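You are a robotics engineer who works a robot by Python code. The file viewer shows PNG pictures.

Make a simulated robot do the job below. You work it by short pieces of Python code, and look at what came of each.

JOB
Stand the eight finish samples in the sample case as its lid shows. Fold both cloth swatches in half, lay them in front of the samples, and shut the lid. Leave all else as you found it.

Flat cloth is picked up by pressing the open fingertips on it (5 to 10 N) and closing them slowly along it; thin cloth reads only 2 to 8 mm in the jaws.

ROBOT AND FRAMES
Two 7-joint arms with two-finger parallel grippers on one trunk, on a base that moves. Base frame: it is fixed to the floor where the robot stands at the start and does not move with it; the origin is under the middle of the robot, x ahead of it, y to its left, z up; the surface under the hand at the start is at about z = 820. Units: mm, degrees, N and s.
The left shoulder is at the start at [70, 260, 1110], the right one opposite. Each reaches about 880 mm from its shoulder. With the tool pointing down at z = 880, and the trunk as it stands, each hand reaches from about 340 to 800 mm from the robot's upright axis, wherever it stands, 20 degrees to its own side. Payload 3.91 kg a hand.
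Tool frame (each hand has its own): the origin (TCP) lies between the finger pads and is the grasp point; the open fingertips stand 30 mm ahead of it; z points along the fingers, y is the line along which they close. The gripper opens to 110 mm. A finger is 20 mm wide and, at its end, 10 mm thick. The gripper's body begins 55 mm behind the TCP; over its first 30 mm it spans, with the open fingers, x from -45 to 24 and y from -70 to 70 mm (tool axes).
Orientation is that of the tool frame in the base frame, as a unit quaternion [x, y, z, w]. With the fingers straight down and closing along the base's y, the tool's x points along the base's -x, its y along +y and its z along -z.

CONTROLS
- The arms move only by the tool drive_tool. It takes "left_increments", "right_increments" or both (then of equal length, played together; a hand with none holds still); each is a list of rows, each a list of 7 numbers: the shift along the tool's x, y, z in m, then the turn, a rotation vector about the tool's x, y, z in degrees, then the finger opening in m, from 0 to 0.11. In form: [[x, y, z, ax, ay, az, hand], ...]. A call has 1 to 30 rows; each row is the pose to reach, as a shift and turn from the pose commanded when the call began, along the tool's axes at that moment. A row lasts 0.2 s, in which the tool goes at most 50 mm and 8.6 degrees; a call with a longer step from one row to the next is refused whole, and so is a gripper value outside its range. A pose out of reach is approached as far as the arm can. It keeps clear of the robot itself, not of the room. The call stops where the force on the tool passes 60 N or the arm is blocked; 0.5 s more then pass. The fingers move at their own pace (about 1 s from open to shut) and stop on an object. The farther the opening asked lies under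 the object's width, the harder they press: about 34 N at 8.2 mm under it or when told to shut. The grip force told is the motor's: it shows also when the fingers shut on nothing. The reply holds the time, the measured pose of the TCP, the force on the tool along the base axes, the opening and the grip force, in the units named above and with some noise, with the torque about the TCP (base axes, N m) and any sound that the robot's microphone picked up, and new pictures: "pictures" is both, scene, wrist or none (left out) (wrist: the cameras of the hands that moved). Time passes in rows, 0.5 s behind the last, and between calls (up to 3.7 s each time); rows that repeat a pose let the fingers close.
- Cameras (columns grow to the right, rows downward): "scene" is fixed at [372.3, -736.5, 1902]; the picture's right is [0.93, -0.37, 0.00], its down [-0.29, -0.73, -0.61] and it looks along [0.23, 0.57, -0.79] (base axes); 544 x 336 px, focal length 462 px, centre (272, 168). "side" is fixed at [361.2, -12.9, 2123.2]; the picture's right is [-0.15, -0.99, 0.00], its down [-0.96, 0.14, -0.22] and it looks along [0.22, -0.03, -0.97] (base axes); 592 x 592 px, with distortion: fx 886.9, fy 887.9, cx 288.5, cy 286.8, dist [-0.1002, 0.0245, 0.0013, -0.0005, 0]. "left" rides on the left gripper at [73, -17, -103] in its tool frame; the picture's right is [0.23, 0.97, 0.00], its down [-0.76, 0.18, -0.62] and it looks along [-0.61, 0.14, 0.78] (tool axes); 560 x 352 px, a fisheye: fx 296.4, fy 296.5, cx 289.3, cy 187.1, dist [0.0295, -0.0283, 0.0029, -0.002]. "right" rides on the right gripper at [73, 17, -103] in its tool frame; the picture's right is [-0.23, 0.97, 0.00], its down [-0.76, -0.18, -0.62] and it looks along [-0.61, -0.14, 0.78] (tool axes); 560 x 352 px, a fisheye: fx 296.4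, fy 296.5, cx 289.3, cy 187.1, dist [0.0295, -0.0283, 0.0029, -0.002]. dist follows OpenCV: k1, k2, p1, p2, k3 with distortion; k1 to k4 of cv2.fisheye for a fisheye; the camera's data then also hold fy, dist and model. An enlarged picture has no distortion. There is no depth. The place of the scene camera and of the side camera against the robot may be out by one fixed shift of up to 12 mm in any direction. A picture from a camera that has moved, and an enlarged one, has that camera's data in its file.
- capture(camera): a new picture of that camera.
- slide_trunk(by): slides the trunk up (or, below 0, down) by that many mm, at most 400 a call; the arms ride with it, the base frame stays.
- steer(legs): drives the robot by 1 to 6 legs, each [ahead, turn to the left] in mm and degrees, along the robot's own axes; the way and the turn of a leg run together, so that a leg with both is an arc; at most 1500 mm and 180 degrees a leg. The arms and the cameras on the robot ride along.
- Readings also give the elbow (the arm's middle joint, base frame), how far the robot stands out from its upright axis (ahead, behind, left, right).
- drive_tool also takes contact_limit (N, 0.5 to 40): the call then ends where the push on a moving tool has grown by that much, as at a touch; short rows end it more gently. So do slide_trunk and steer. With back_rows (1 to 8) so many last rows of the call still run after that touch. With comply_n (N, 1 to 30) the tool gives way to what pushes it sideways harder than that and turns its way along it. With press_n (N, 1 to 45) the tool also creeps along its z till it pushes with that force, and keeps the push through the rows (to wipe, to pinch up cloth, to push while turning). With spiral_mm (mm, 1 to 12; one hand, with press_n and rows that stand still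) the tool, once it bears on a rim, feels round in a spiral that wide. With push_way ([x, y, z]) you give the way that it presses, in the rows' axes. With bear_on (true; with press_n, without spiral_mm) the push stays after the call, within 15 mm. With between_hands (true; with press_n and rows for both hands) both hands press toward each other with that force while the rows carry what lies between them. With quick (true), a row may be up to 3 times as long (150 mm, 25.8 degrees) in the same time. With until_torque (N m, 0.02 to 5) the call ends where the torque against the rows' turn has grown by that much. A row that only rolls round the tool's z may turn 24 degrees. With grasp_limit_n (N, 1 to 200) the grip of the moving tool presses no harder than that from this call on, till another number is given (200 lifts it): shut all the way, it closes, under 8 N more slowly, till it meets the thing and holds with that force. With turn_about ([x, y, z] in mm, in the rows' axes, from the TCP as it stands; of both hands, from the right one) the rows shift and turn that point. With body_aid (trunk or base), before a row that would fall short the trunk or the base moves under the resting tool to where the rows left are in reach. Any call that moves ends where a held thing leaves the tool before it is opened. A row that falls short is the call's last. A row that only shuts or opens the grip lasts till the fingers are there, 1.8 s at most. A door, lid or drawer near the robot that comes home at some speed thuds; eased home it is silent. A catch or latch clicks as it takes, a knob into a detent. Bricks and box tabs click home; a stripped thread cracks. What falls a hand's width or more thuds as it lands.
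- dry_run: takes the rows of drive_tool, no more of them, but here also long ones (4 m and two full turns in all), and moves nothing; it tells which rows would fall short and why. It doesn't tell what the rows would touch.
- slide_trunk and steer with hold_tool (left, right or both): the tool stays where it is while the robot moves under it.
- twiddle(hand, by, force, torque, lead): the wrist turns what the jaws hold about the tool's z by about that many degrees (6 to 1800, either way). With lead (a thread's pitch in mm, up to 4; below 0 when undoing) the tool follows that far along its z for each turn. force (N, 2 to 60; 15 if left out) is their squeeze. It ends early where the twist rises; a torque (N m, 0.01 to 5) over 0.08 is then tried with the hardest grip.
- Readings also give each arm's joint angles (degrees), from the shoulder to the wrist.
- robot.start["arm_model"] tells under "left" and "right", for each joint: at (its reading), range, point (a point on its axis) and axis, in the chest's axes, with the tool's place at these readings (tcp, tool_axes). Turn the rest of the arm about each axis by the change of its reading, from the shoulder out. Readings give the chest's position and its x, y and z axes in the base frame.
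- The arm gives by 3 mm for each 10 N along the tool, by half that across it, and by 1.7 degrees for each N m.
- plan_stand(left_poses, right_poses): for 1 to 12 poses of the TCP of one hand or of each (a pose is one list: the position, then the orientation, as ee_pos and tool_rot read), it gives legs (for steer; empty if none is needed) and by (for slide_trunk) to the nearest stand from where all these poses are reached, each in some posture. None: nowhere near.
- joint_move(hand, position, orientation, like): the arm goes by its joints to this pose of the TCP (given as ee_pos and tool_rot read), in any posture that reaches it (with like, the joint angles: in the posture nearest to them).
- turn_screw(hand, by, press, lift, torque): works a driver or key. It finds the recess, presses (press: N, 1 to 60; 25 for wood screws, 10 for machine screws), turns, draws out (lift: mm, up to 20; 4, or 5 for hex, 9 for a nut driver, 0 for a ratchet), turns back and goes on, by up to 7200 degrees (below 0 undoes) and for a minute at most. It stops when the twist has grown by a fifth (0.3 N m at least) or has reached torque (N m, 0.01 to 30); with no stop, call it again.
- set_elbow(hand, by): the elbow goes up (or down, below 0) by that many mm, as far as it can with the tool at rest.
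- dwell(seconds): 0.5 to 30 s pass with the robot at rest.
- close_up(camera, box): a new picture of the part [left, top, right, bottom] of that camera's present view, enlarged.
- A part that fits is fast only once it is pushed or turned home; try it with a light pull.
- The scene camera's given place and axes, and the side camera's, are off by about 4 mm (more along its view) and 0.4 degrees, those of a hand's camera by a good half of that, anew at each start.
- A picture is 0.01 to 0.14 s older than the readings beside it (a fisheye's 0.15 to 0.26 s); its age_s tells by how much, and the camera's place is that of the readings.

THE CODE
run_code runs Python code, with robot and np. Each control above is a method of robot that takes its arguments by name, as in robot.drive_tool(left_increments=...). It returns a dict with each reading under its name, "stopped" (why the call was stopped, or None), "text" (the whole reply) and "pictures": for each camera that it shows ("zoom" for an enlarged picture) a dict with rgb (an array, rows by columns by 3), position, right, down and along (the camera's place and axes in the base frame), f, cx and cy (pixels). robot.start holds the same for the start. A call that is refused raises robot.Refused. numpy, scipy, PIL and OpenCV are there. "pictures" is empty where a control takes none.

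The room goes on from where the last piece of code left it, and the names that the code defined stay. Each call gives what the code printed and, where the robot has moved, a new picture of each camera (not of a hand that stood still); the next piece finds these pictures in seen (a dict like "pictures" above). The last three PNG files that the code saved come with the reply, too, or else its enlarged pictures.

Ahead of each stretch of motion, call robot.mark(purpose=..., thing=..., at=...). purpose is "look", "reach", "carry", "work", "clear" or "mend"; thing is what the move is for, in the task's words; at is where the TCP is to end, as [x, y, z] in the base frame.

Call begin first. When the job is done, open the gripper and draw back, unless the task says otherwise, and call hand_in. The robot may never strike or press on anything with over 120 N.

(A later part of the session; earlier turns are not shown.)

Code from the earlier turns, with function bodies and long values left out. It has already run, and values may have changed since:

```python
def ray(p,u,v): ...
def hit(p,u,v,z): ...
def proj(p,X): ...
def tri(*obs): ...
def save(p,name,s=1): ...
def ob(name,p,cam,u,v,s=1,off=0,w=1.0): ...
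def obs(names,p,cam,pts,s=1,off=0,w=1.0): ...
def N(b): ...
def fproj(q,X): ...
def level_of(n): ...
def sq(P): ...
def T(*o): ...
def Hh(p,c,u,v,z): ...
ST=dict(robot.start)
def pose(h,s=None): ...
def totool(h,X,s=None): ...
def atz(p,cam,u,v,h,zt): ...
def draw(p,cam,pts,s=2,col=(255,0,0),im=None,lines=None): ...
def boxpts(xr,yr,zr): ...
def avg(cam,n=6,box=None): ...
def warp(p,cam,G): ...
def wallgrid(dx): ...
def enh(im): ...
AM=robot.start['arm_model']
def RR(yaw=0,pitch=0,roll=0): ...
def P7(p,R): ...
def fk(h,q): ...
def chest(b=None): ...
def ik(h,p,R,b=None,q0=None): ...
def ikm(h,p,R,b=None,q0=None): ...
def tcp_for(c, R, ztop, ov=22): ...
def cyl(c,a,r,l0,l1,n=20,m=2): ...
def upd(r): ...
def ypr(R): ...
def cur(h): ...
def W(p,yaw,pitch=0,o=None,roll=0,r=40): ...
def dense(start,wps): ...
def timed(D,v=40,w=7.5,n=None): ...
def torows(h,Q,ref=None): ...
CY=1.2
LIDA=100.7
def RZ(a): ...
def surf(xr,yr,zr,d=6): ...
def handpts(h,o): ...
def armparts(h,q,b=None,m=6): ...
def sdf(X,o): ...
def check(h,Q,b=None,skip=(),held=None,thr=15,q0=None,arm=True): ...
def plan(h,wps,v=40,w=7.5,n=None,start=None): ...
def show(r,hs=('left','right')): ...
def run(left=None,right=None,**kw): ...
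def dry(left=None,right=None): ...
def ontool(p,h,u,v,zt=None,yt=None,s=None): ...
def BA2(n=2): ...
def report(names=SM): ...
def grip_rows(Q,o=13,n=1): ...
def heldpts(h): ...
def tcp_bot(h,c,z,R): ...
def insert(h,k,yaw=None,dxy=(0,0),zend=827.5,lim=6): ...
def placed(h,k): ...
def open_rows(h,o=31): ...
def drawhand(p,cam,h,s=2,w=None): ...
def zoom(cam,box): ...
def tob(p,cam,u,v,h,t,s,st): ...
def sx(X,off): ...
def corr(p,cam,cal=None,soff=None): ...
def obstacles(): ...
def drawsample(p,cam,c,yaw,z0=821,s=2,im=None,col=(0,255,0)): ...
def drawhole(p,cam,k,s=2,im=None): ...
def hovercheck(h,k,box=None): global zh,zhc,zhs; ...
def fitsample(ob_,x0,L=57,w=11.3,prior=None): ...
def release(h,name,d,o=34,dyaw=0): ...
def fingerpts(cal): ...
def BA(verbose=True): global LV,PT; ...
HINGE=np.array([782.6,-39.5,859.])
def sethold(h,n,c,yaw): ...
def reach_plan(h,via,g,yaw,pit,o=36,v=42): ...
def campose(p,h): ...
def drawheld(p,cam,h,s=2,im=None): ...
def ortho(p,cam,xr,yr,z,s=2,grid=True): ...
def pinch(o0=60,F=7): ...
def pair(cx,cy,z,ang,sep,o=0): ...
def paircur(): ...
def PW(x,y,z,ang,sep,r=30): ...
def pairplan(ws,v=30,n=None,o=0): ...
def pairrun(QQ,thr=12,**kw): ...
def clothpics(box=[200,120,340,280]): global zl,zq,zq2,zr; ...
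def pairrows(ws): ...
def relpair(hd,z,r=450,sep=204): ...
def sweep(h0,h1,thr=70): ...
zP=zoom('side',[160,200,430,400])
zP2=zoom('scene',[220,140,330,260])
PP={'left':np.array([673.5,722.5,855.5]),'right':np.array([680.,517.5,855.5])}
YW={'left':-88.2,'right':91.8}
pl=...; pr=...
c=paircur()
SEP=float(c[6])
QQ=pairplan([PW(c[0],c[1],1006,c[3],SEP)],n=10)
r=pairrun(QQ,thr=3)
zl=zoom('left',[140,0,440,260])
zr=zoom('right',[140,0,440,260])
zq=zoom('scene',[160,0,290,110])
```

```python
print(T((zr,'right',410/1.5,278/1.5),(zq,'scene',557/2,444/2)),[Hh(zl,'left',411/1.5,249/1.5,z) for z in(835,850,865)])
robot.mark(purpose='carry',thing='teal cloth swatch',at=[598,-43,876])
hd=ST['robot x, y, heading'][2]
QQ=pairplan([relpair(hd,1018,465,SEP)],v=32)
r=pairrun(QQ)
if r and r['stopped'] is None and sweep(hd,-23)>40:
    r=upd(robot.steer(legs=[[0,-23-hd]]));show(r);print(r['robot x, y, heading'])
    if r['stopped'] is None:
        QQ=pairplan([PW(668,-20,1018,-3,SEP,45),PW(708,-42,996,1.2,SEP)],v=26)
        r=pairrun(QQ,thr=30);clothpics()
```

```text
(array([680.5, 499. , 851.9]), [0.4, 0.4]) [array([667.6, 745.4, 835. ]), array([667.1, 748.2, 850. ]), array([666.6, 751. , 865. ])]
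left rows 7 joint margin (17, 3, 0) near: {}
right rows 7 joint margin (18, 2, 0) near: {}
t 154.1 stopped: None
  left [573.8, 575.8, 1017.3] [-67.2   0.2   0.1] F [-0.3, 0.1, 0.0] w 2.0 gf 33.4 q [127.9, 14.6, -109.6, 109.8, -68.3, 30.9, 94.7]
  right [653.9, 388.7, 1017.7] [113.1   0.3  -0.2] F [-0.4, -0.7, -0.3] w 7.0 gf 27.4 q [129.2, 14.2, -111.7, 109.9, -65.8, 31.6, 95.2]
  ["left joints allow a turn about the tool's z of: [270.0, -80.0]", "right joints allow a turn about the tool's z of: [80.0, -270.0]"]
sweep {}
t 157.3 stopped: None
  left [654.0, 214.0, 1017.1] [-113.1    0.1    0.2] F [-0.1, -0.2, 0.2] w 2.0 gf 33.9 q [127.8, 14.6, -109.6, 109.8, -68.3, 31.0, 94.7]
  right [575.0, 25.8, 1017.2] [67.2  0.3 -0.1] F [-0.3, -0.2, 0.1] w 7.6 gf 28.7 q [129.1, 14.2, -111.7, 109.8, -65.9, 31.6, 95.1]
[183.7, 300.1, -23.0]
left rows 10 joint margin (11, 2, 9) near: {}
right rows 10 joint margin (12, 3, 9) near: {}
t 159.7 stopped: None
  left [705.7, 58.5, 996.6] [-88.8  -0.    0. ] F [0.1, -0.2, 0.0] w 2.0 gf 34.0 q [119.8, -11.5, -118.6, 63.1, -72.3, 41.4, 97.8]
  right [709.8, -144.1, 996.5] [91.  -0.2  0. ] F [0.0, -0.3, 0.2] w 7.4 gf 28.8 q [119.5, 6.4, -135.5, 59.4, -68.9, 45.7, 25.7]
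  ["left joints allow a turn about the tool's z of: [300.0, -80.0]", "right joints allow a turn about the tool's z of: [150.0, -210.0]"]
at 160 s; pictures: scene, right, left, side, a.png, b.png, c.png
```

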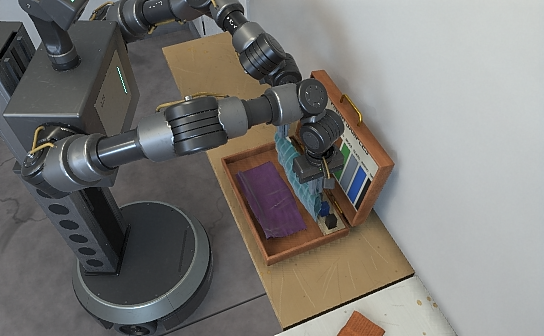

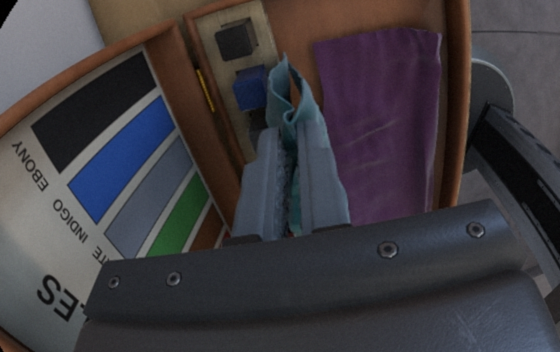

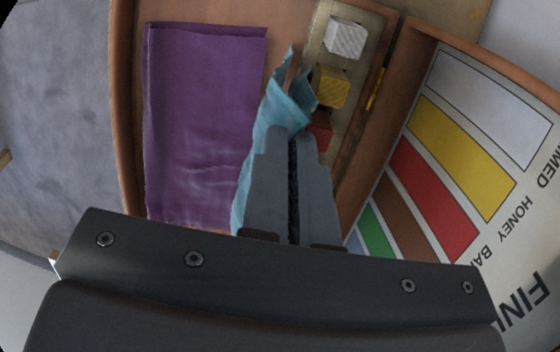

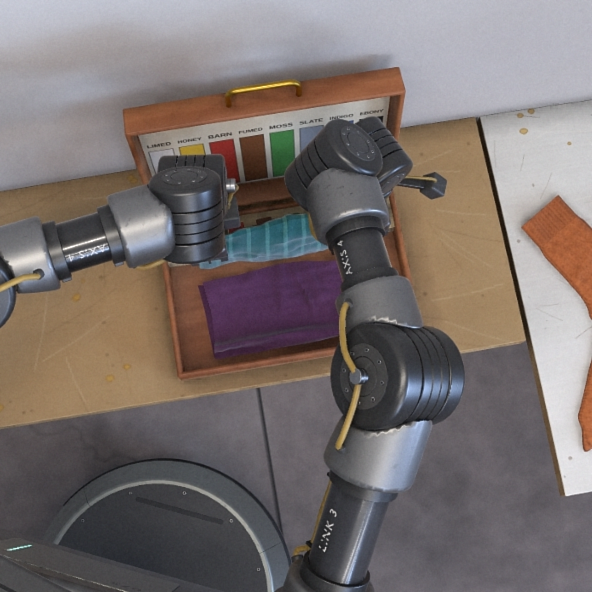

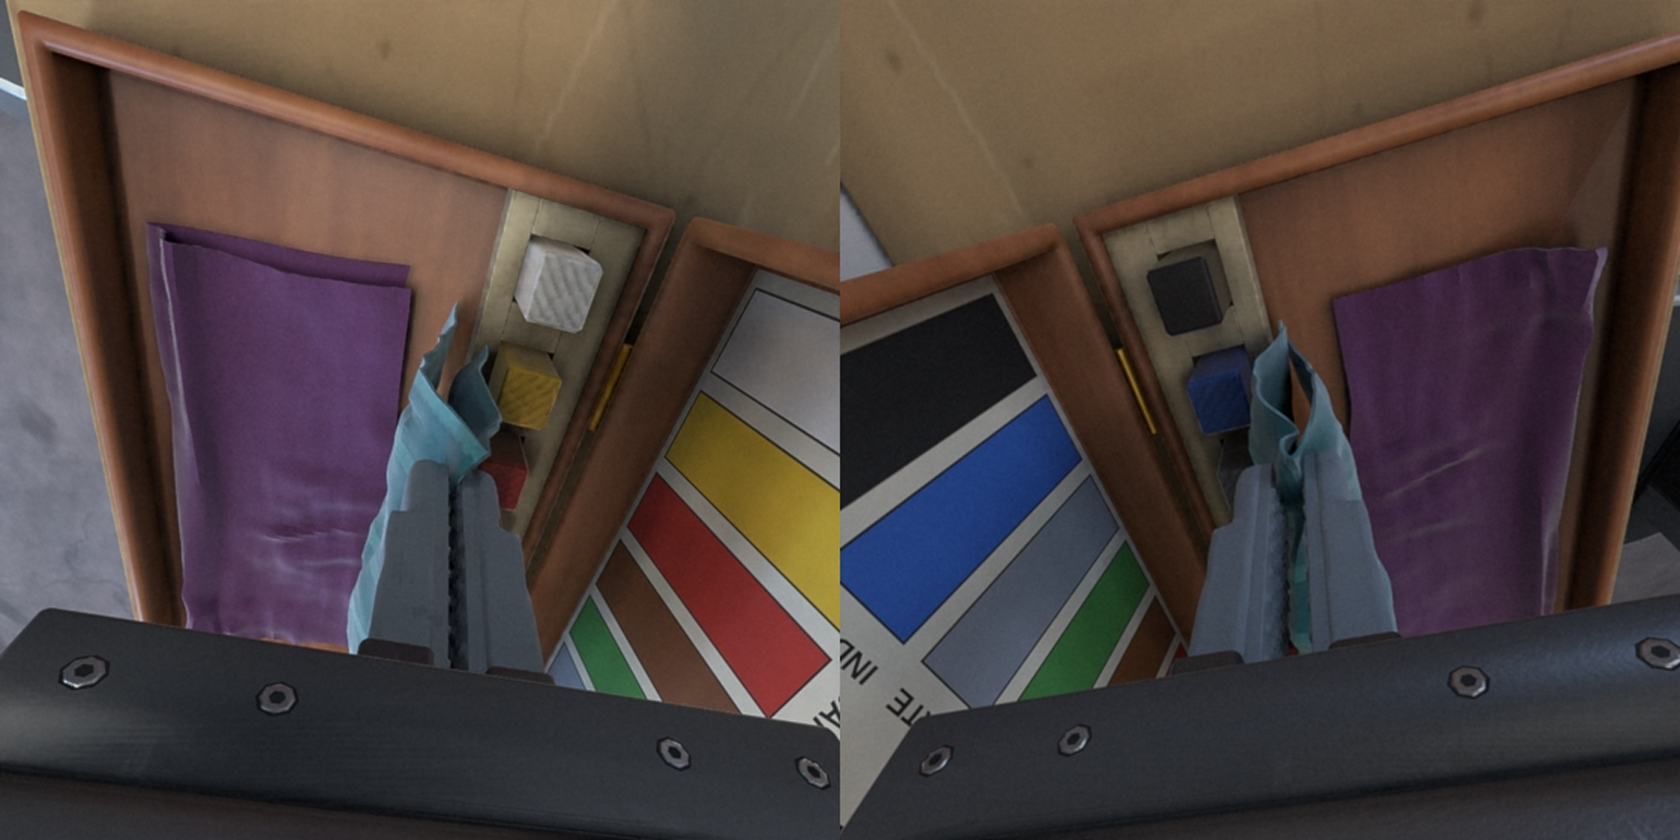

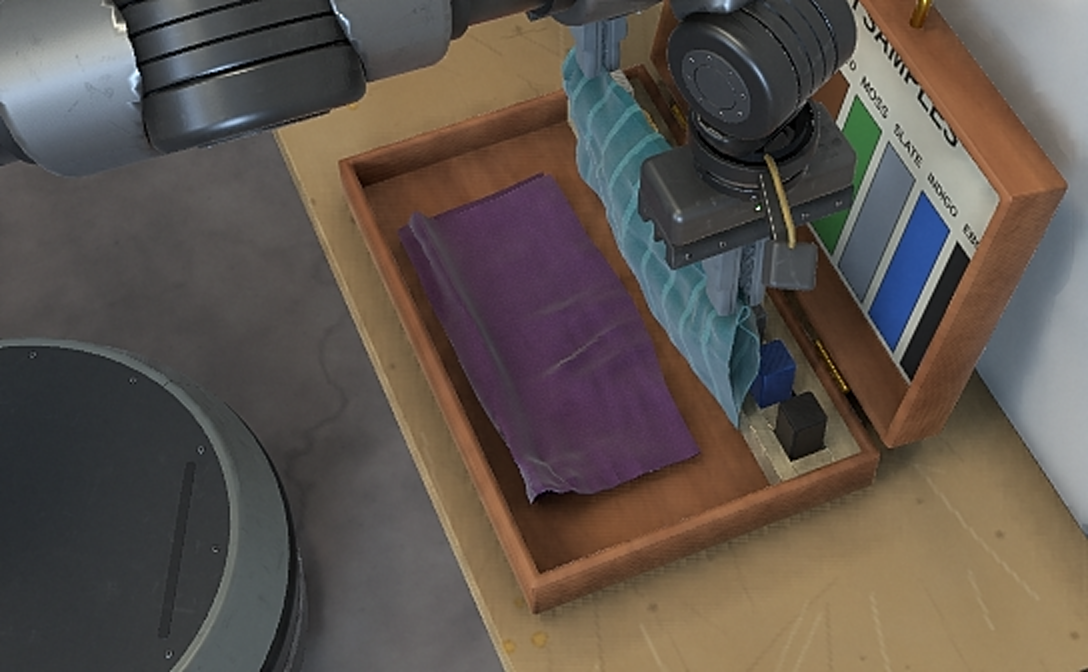

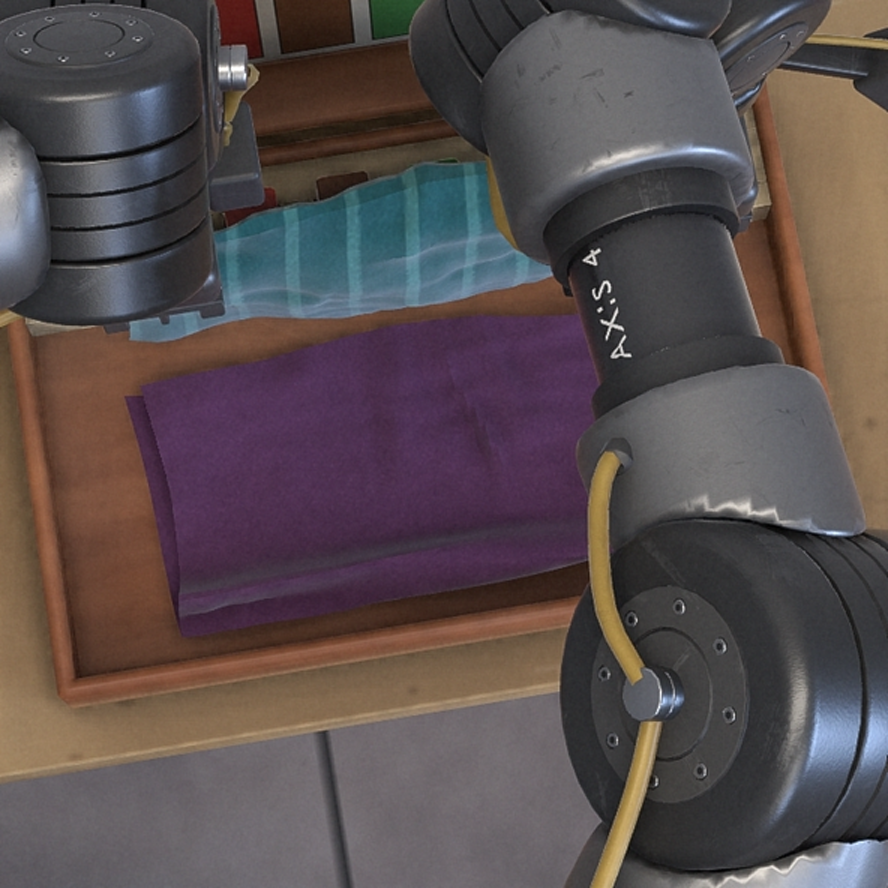

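```python
QQ=pairplan([PW(705,-42,975,1.2,SEP,10),PW(670,-42.5,957,1.2,SEP,20),PW(645,-43,936,1.2,SEP)],v=10)
r=pairrun(QQ);clothpics()
```

```text
left rows 11 joint margin (11, 2, 0) near: {}
right rows 11 joint margin (12, 3, 0) near: {}
t 162.8 stopped: None
  left [642.7, 59.4, 935.6] [-88.8  -0.    0. ] F [0.3, -0.4, 0.0] w 2.0 gf 33.4 q [114.5, -9.1, -111.2, 80.0, -69.3, 28.1, 113.7]
  right [647.8, -144.9, 935.4] [91.5  0.2 -0.2] F [0.0, -0.1, -0.1] w 7.4 gf 29.1 q [117.5, 20.1, -126.6, 83.9, -66.0, 28.4, 37.1]
  ["left joints allow a turn about the tool's z of: [180.0, -60.0]", "right joints allow a turn about the tool's z of: [140.0, -220.0]"]
at 163 s; pictures: scene, right, left, side, a.png, b.png, c.png
```

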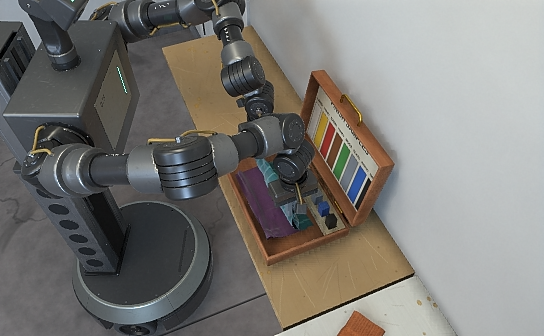

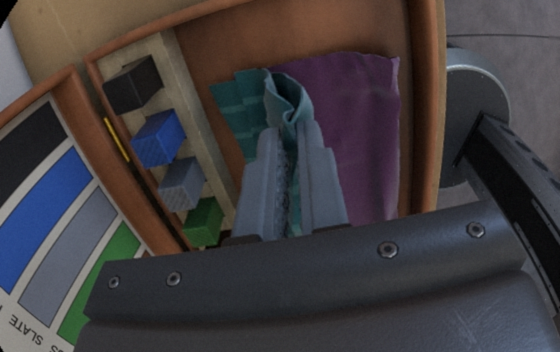

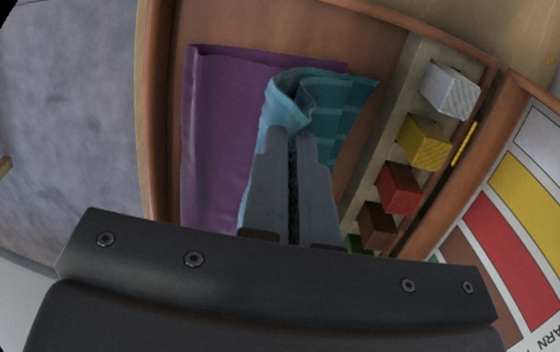

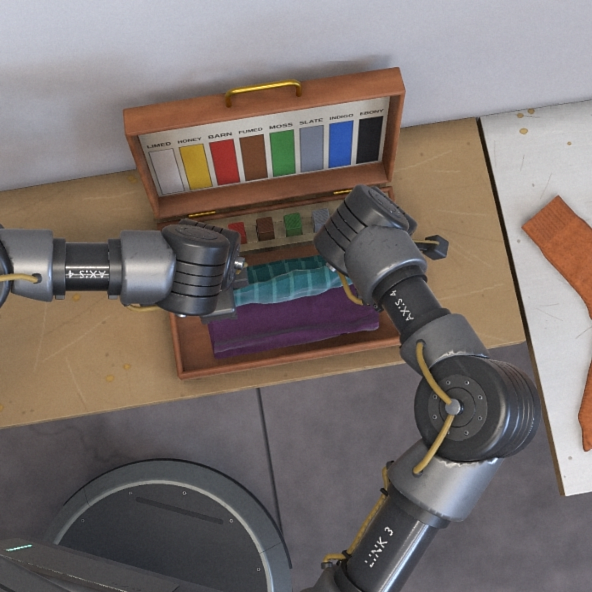

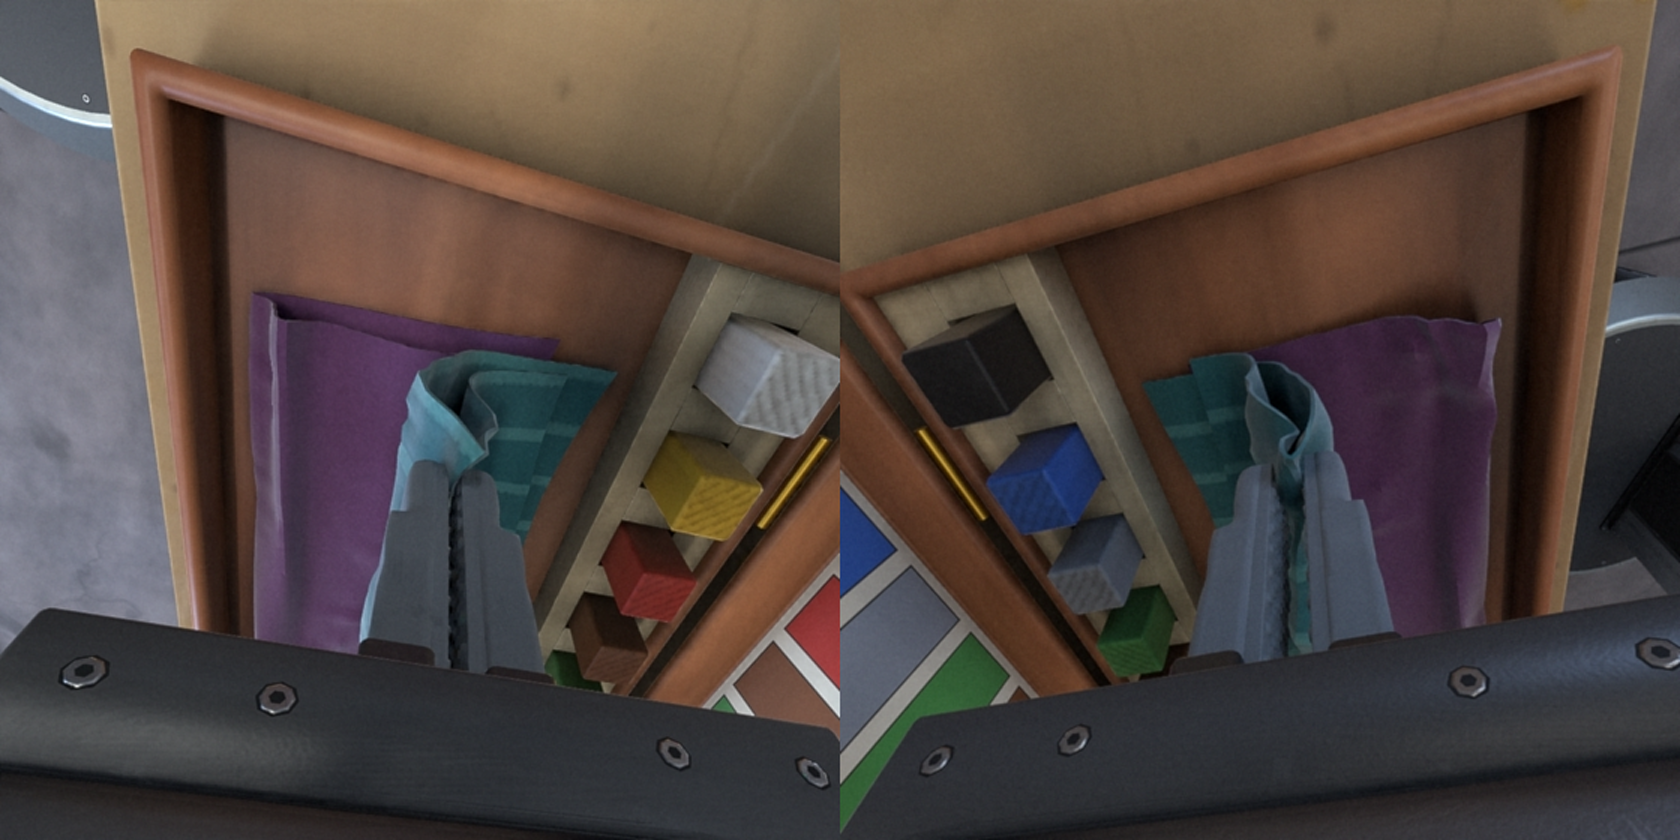

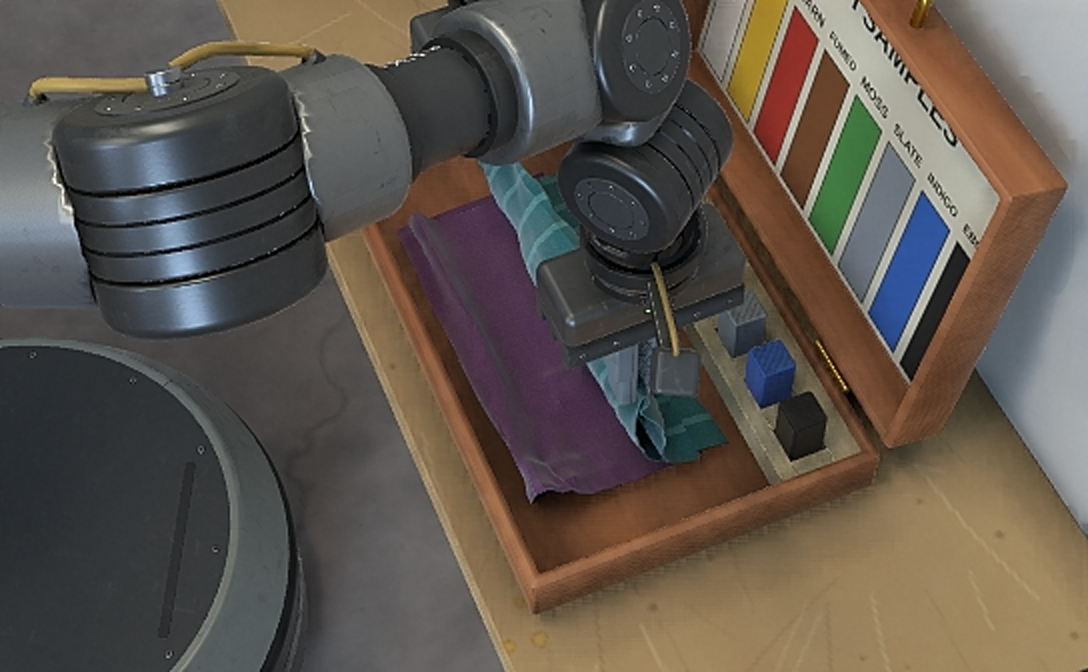

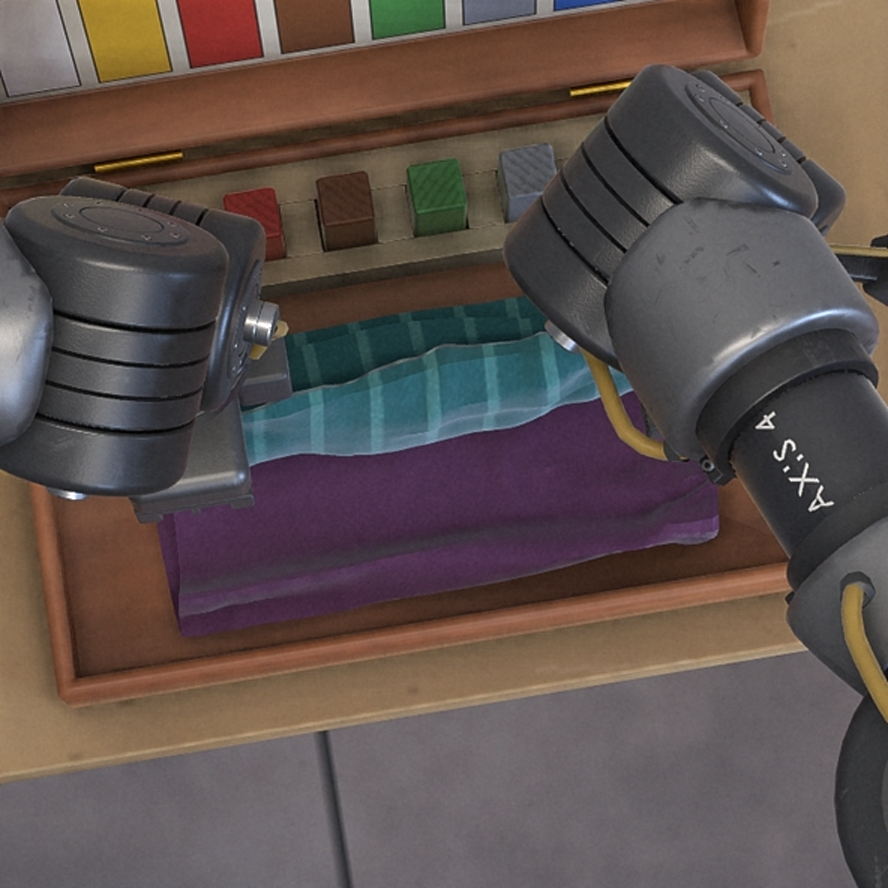

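```python
print('L',Hh(zl,'left',616/1.5,372/1.5,830.5),Hh(zl,'left',563/1.5,377/1.5,835),'R',Hh(zr,'right',303/1.5,383/1.5,830.5),Hh(zr,'right',349/1.5,358/1.5,835))
QQ=pairplan([PW(611,-43.5,897,1.2,SEP,20),PW(592,-44,877,1.2,SEP)],v=11)
r=pairrun(QQ);clothpics()
```

```text
L [706.   86.1 830.5] [685.1  80.2 835. ] R [ 707.8 -161.2  830.5] [ 685.3 -167.9  835. ]
left rows 9 joint margin (11, 2, 6) near: {}
right rows 9 joint margin (19, 3, 0) near: {}
t 165.1 stopped: None
  left [589.6, 57.3, 877.2] [-88.9  -0.    0. ] F [0.2, -0.2, 0.1] w 2.0 gf 34.2 q [108.9, -11.3, -110.3, 88.0, -66.6, 19.3, 124.0]
  right [593.1, -145.9, 877.5] [91.1 -0.2  0. ] F [-0.3, -0.5, 0.1] w 7.4 gf 28.5 q [113.7, 27.7, -125.5, 98.6, -63.5, 17.0, 44.3]
  ["left joints allow a turn about the tool's z of: [170.0, -50.0]", "right joints allow a turn about the tool's z of: [130.0, -220.0]"]
at 165 s; pictures: scene, right, left, side, a.png, b.png, c.png
```

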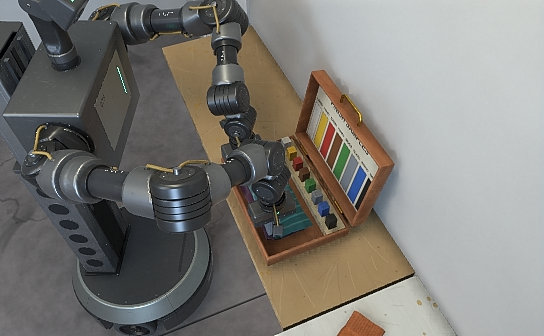

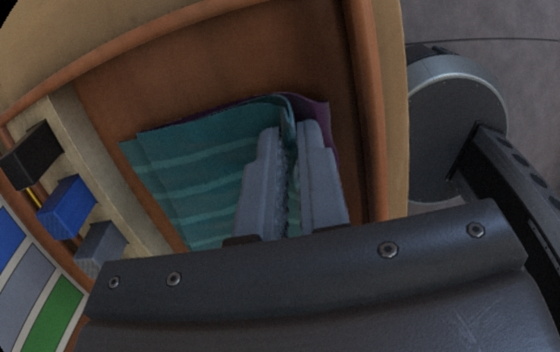

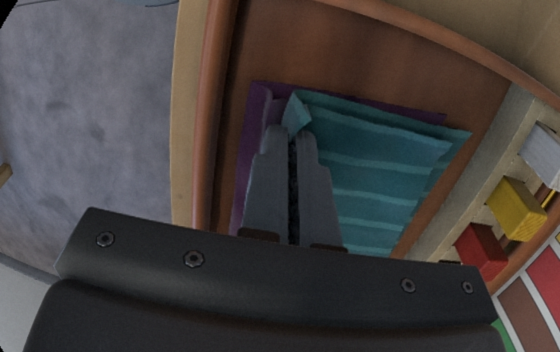

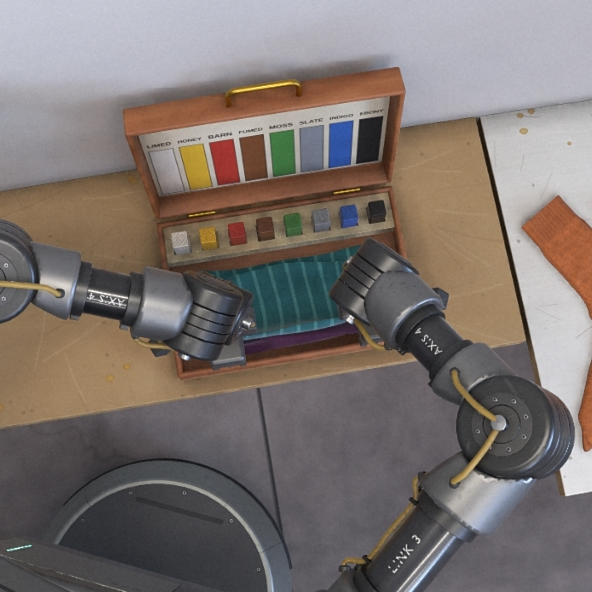

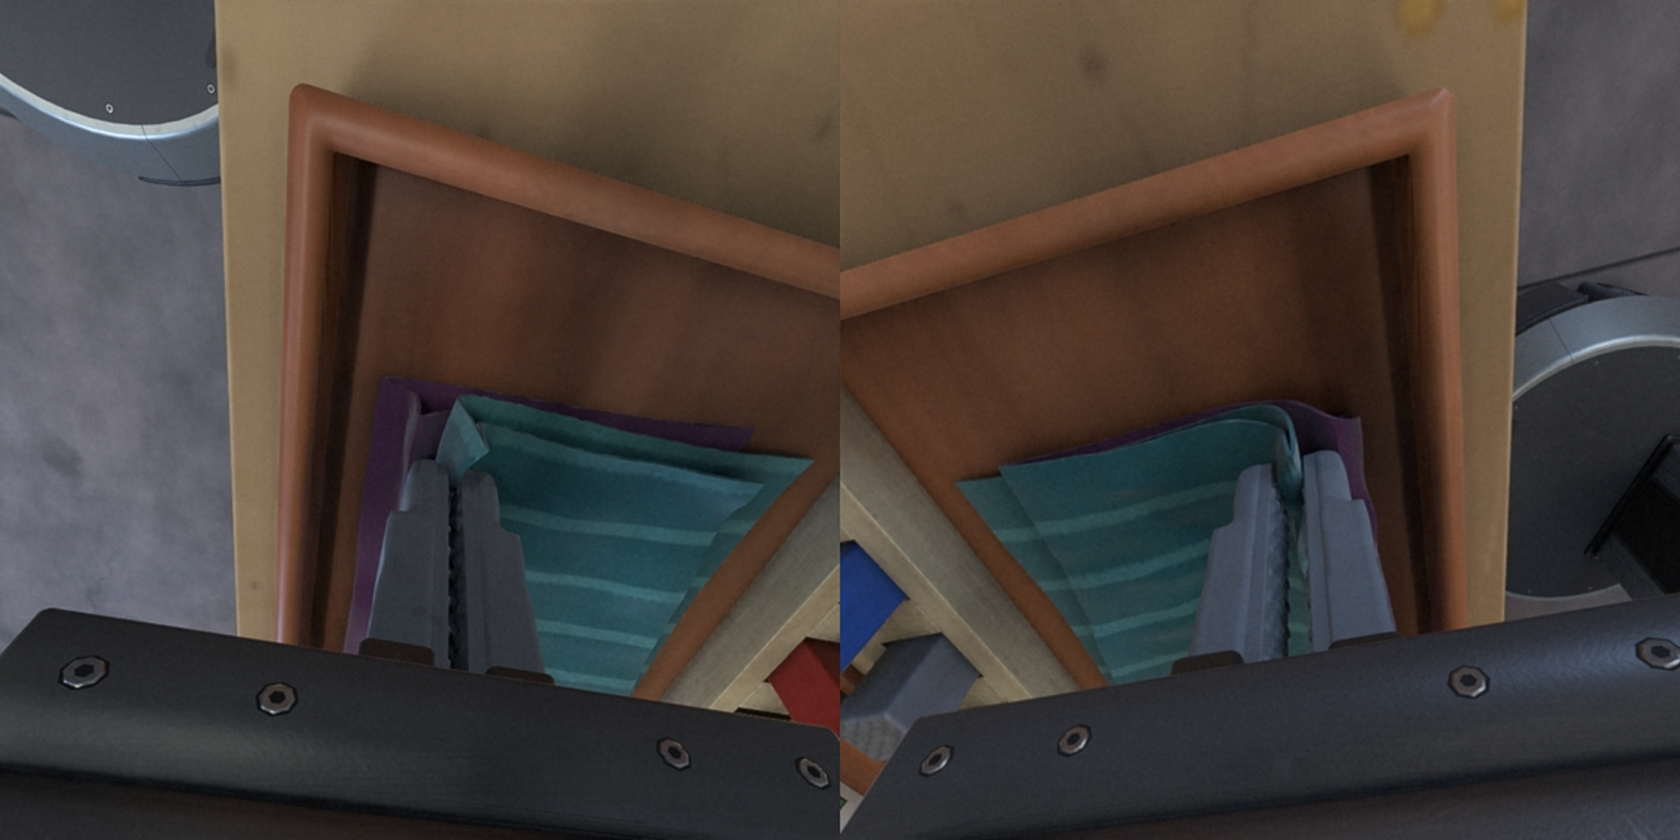

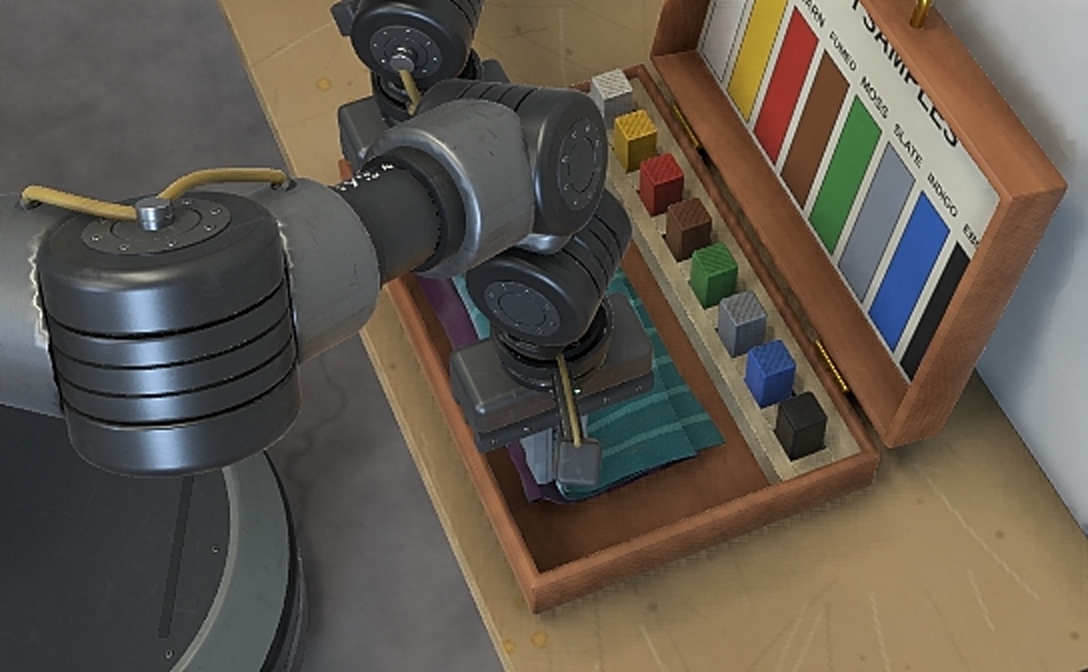

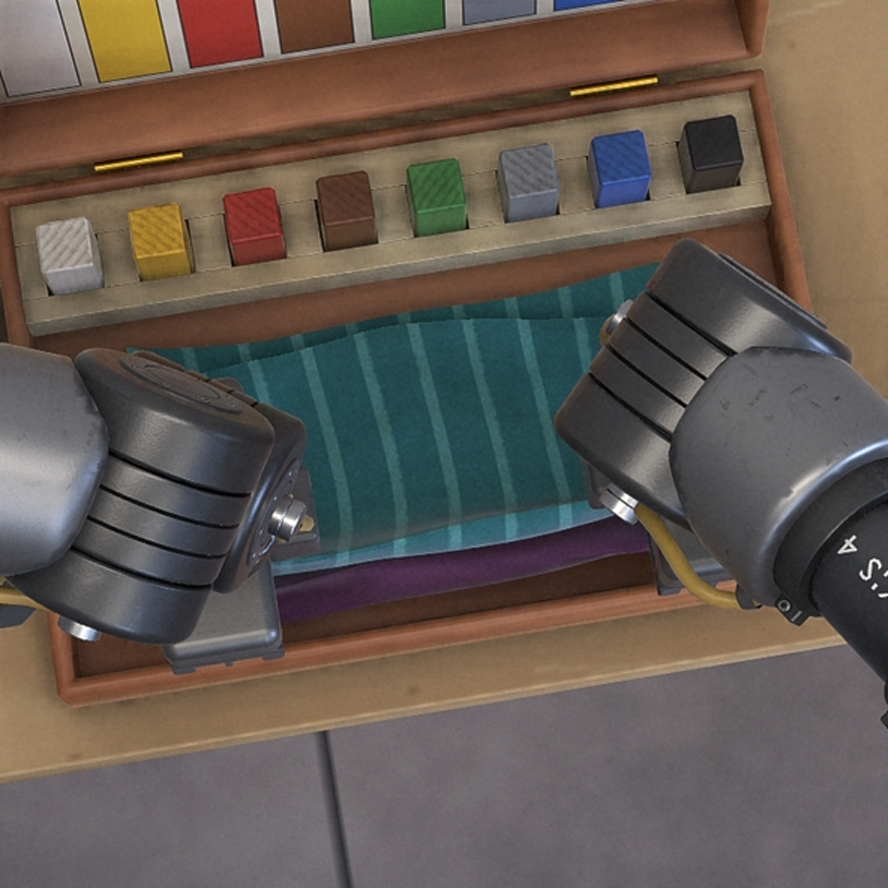

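```python
robot.mark(purpose='clear',thing='teal cloth swatch',at=[585,-44,950])
QQ=pairrows([(591.5,-44,877.5,1.2,SEP,18),(588,-44,879,1.2,SEP,18),(583,-44,884,1.2,SEP,18),(578,-44,893,1.2,SEP,18),(574,-44,907,1.2,SEP,20),(577,-44,930,1.2,SEP,26),(585,-44,950,1.2,SEP,30)])
r=pairrun(QQ);clothpics()
```

```text
left rows 7 joint margin (11, 2, 0) near: {('tip', 'caseF'): (6.9, 3)}
right rows 7 joint margin (19, 5, 6) near: {('tip', 'caseF'): (6.9, 3)}
t 167.0 stopped: None
  left [583.5, 58.2, 949.7] [-88.9  -0.    0. ] F [0.0, -0.4, 0.0] w 30.0 gf 0.0 q [116.2, -10.2, -105.0, 88.6, -70.6, 26.2, 123.9]
  right [587.5, -144.9, 950.0] [91.  -0.1  0.1] F [-0.4, -0.6, -0.1] w 30.2 gf 0.0 q [122.1, 28.0, -124.5, 99.7, -67.6, 24.5, 44.0]
  ["left joints allow a turn about the tool's z of: [180.0, -50.0]", "right joints allow a turn about the tool's z of: [130.0, -220.0]"]
at 167 s; pictures: scene, right, left, side, a.png, b.png, c.png
```

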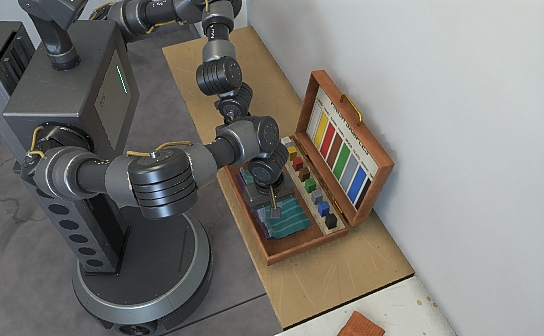

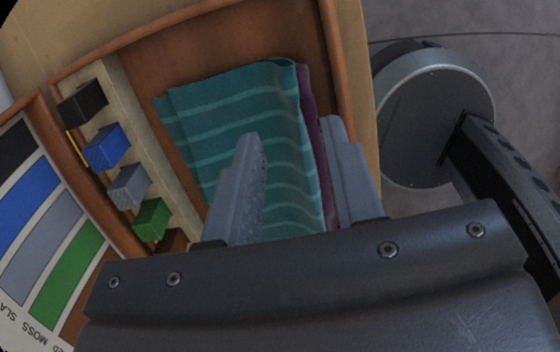

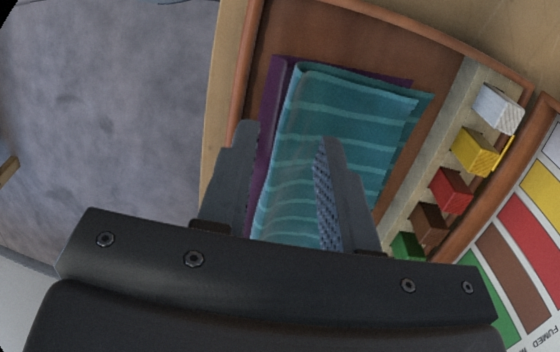

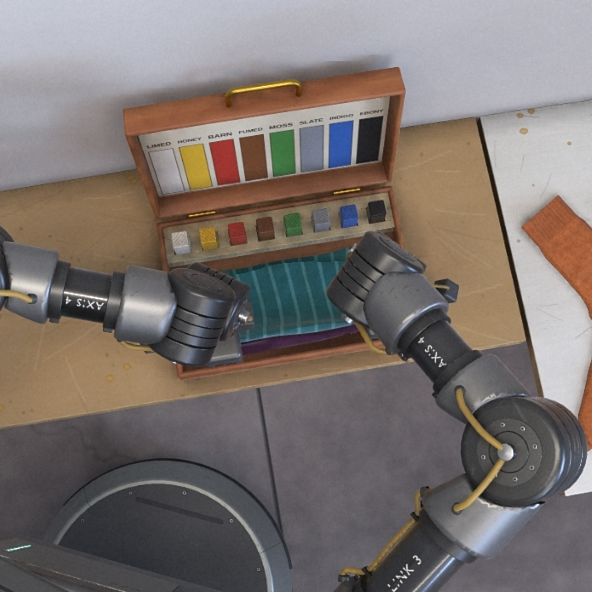

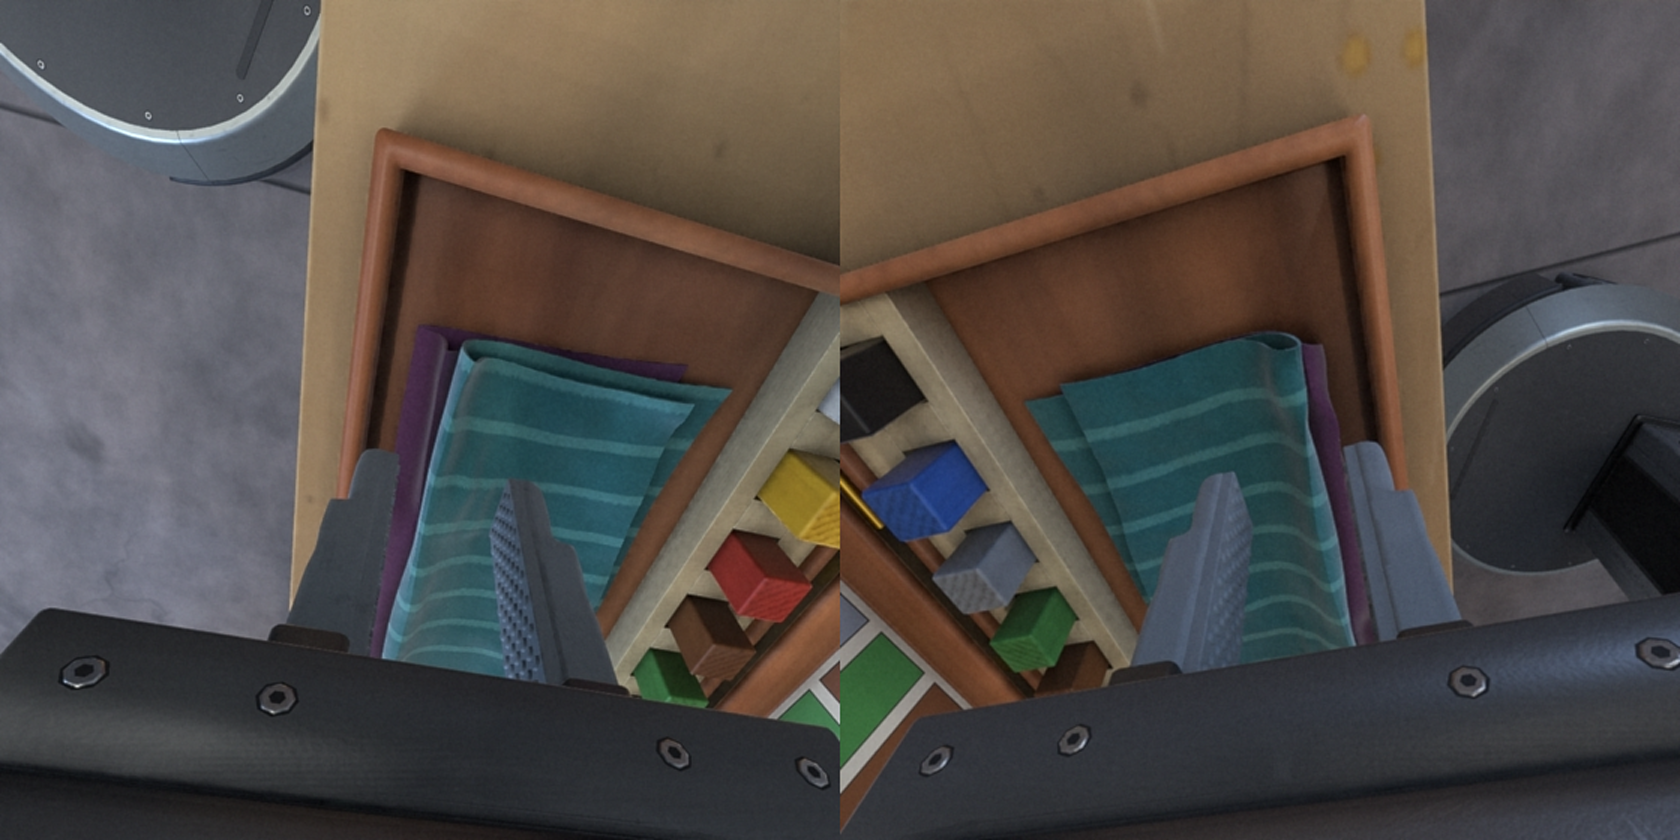

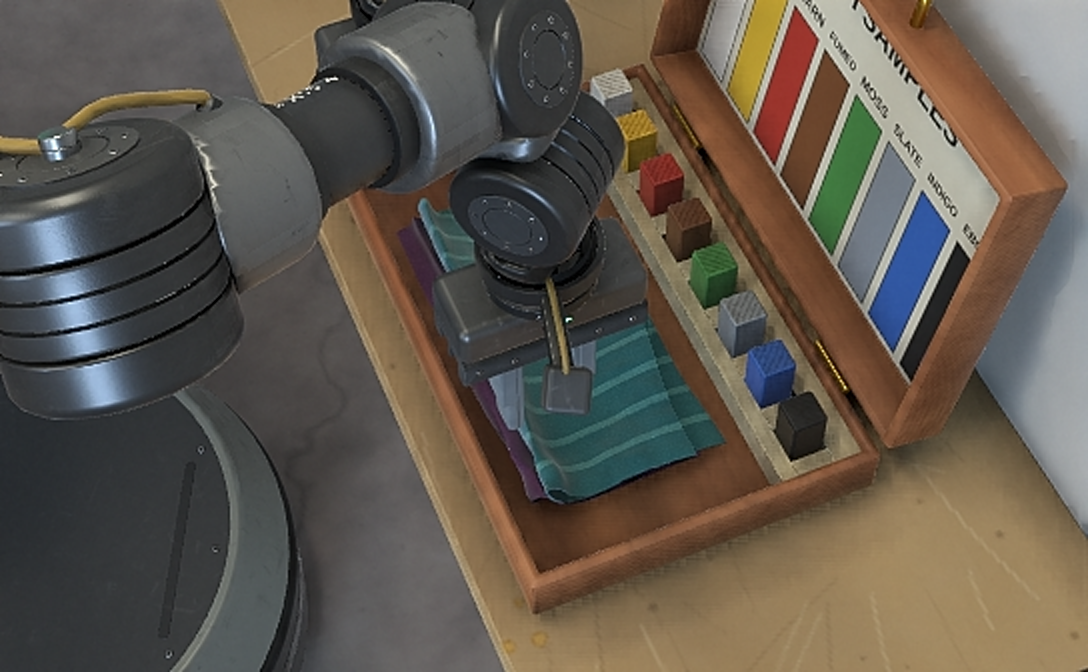

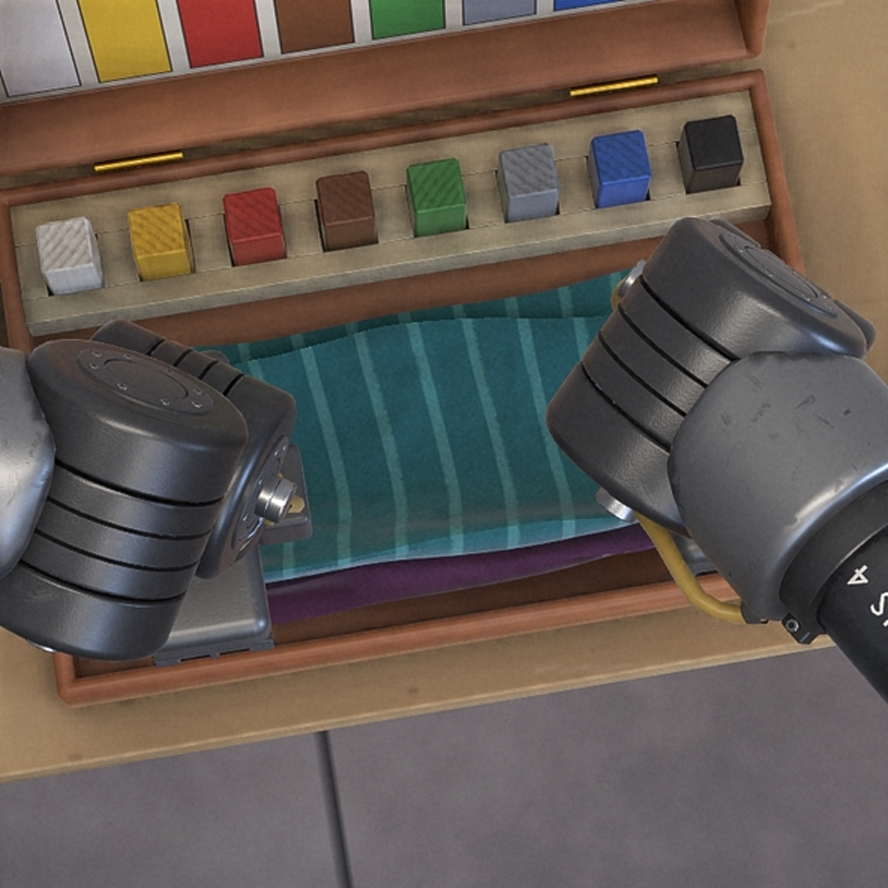

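```python
print(cur('left'),cur('right'),HINGE,LIDA,CY)
ps=robot.capture(camera='side')['pictures']['side']; pc=robot.capture(camera='scene')['pictures']['scene']
save(ps,'s.png',1.5); save(pc,'c.png',2)
```

```text
[583.5         58.2        949.7        -88.86546718  -0.           0.          30.        ] [ 587.5        -144.9         950.           90.97240783   -0.08034719    0.08172252   30.        ] [782.6 -39.5 859. ] 100.7 1.2
at 167 s; pictures: s.png, c.png
```

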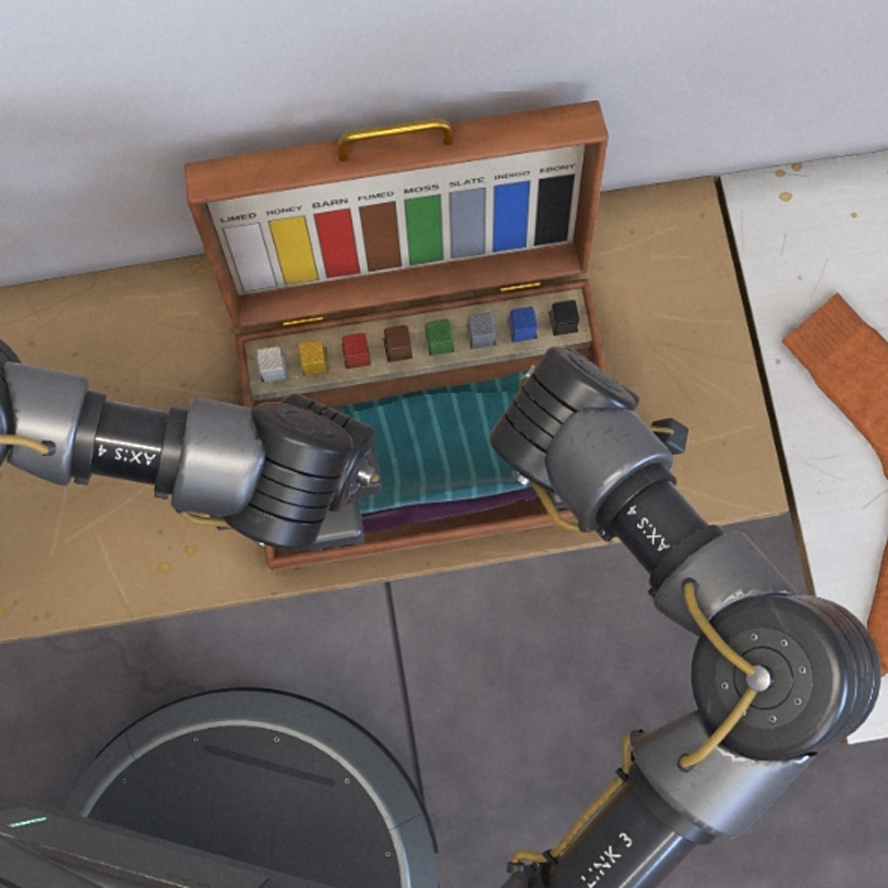

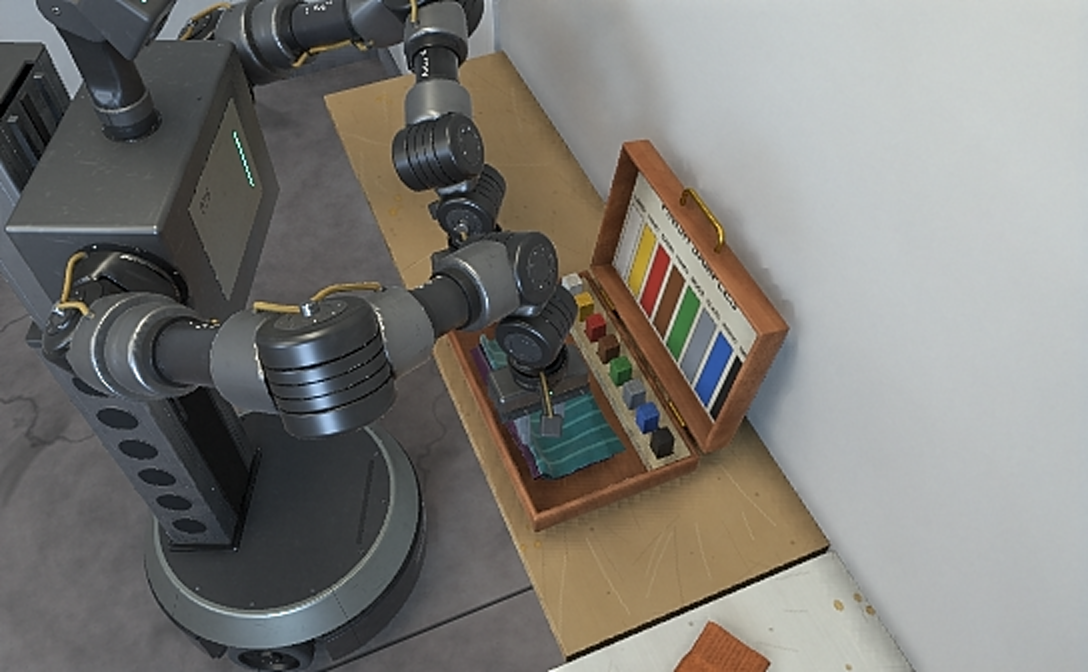

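```python
zs1=zoom('side',[205,55,325,135]); zc1=zoom('scene',[325,80,385,140])
zs2=zoom('side',[150,160,400,250]); 
print(zs1['rgb'].shape,zc1['rgb'].shape,zs2['rgb'].shape)
save(zs1,'a.png',1.6); save(zc1,'b.png',1.6); save(zs2,'c.png',2)
print(AM['right']['range'])
```

```text
(592, 592, 3) (336, 544, 3) (592, 592, 3)
(b=None)
[[-66.0, 170.0], [-23.0, 147.0], [-147.0, 147.0], [2.0, 144.0], [-84.0, 84.0], [-115.0, 115.0], [-172.0, 172.0]]
at 167 s; pictures: a.png, b.png, c.png
```

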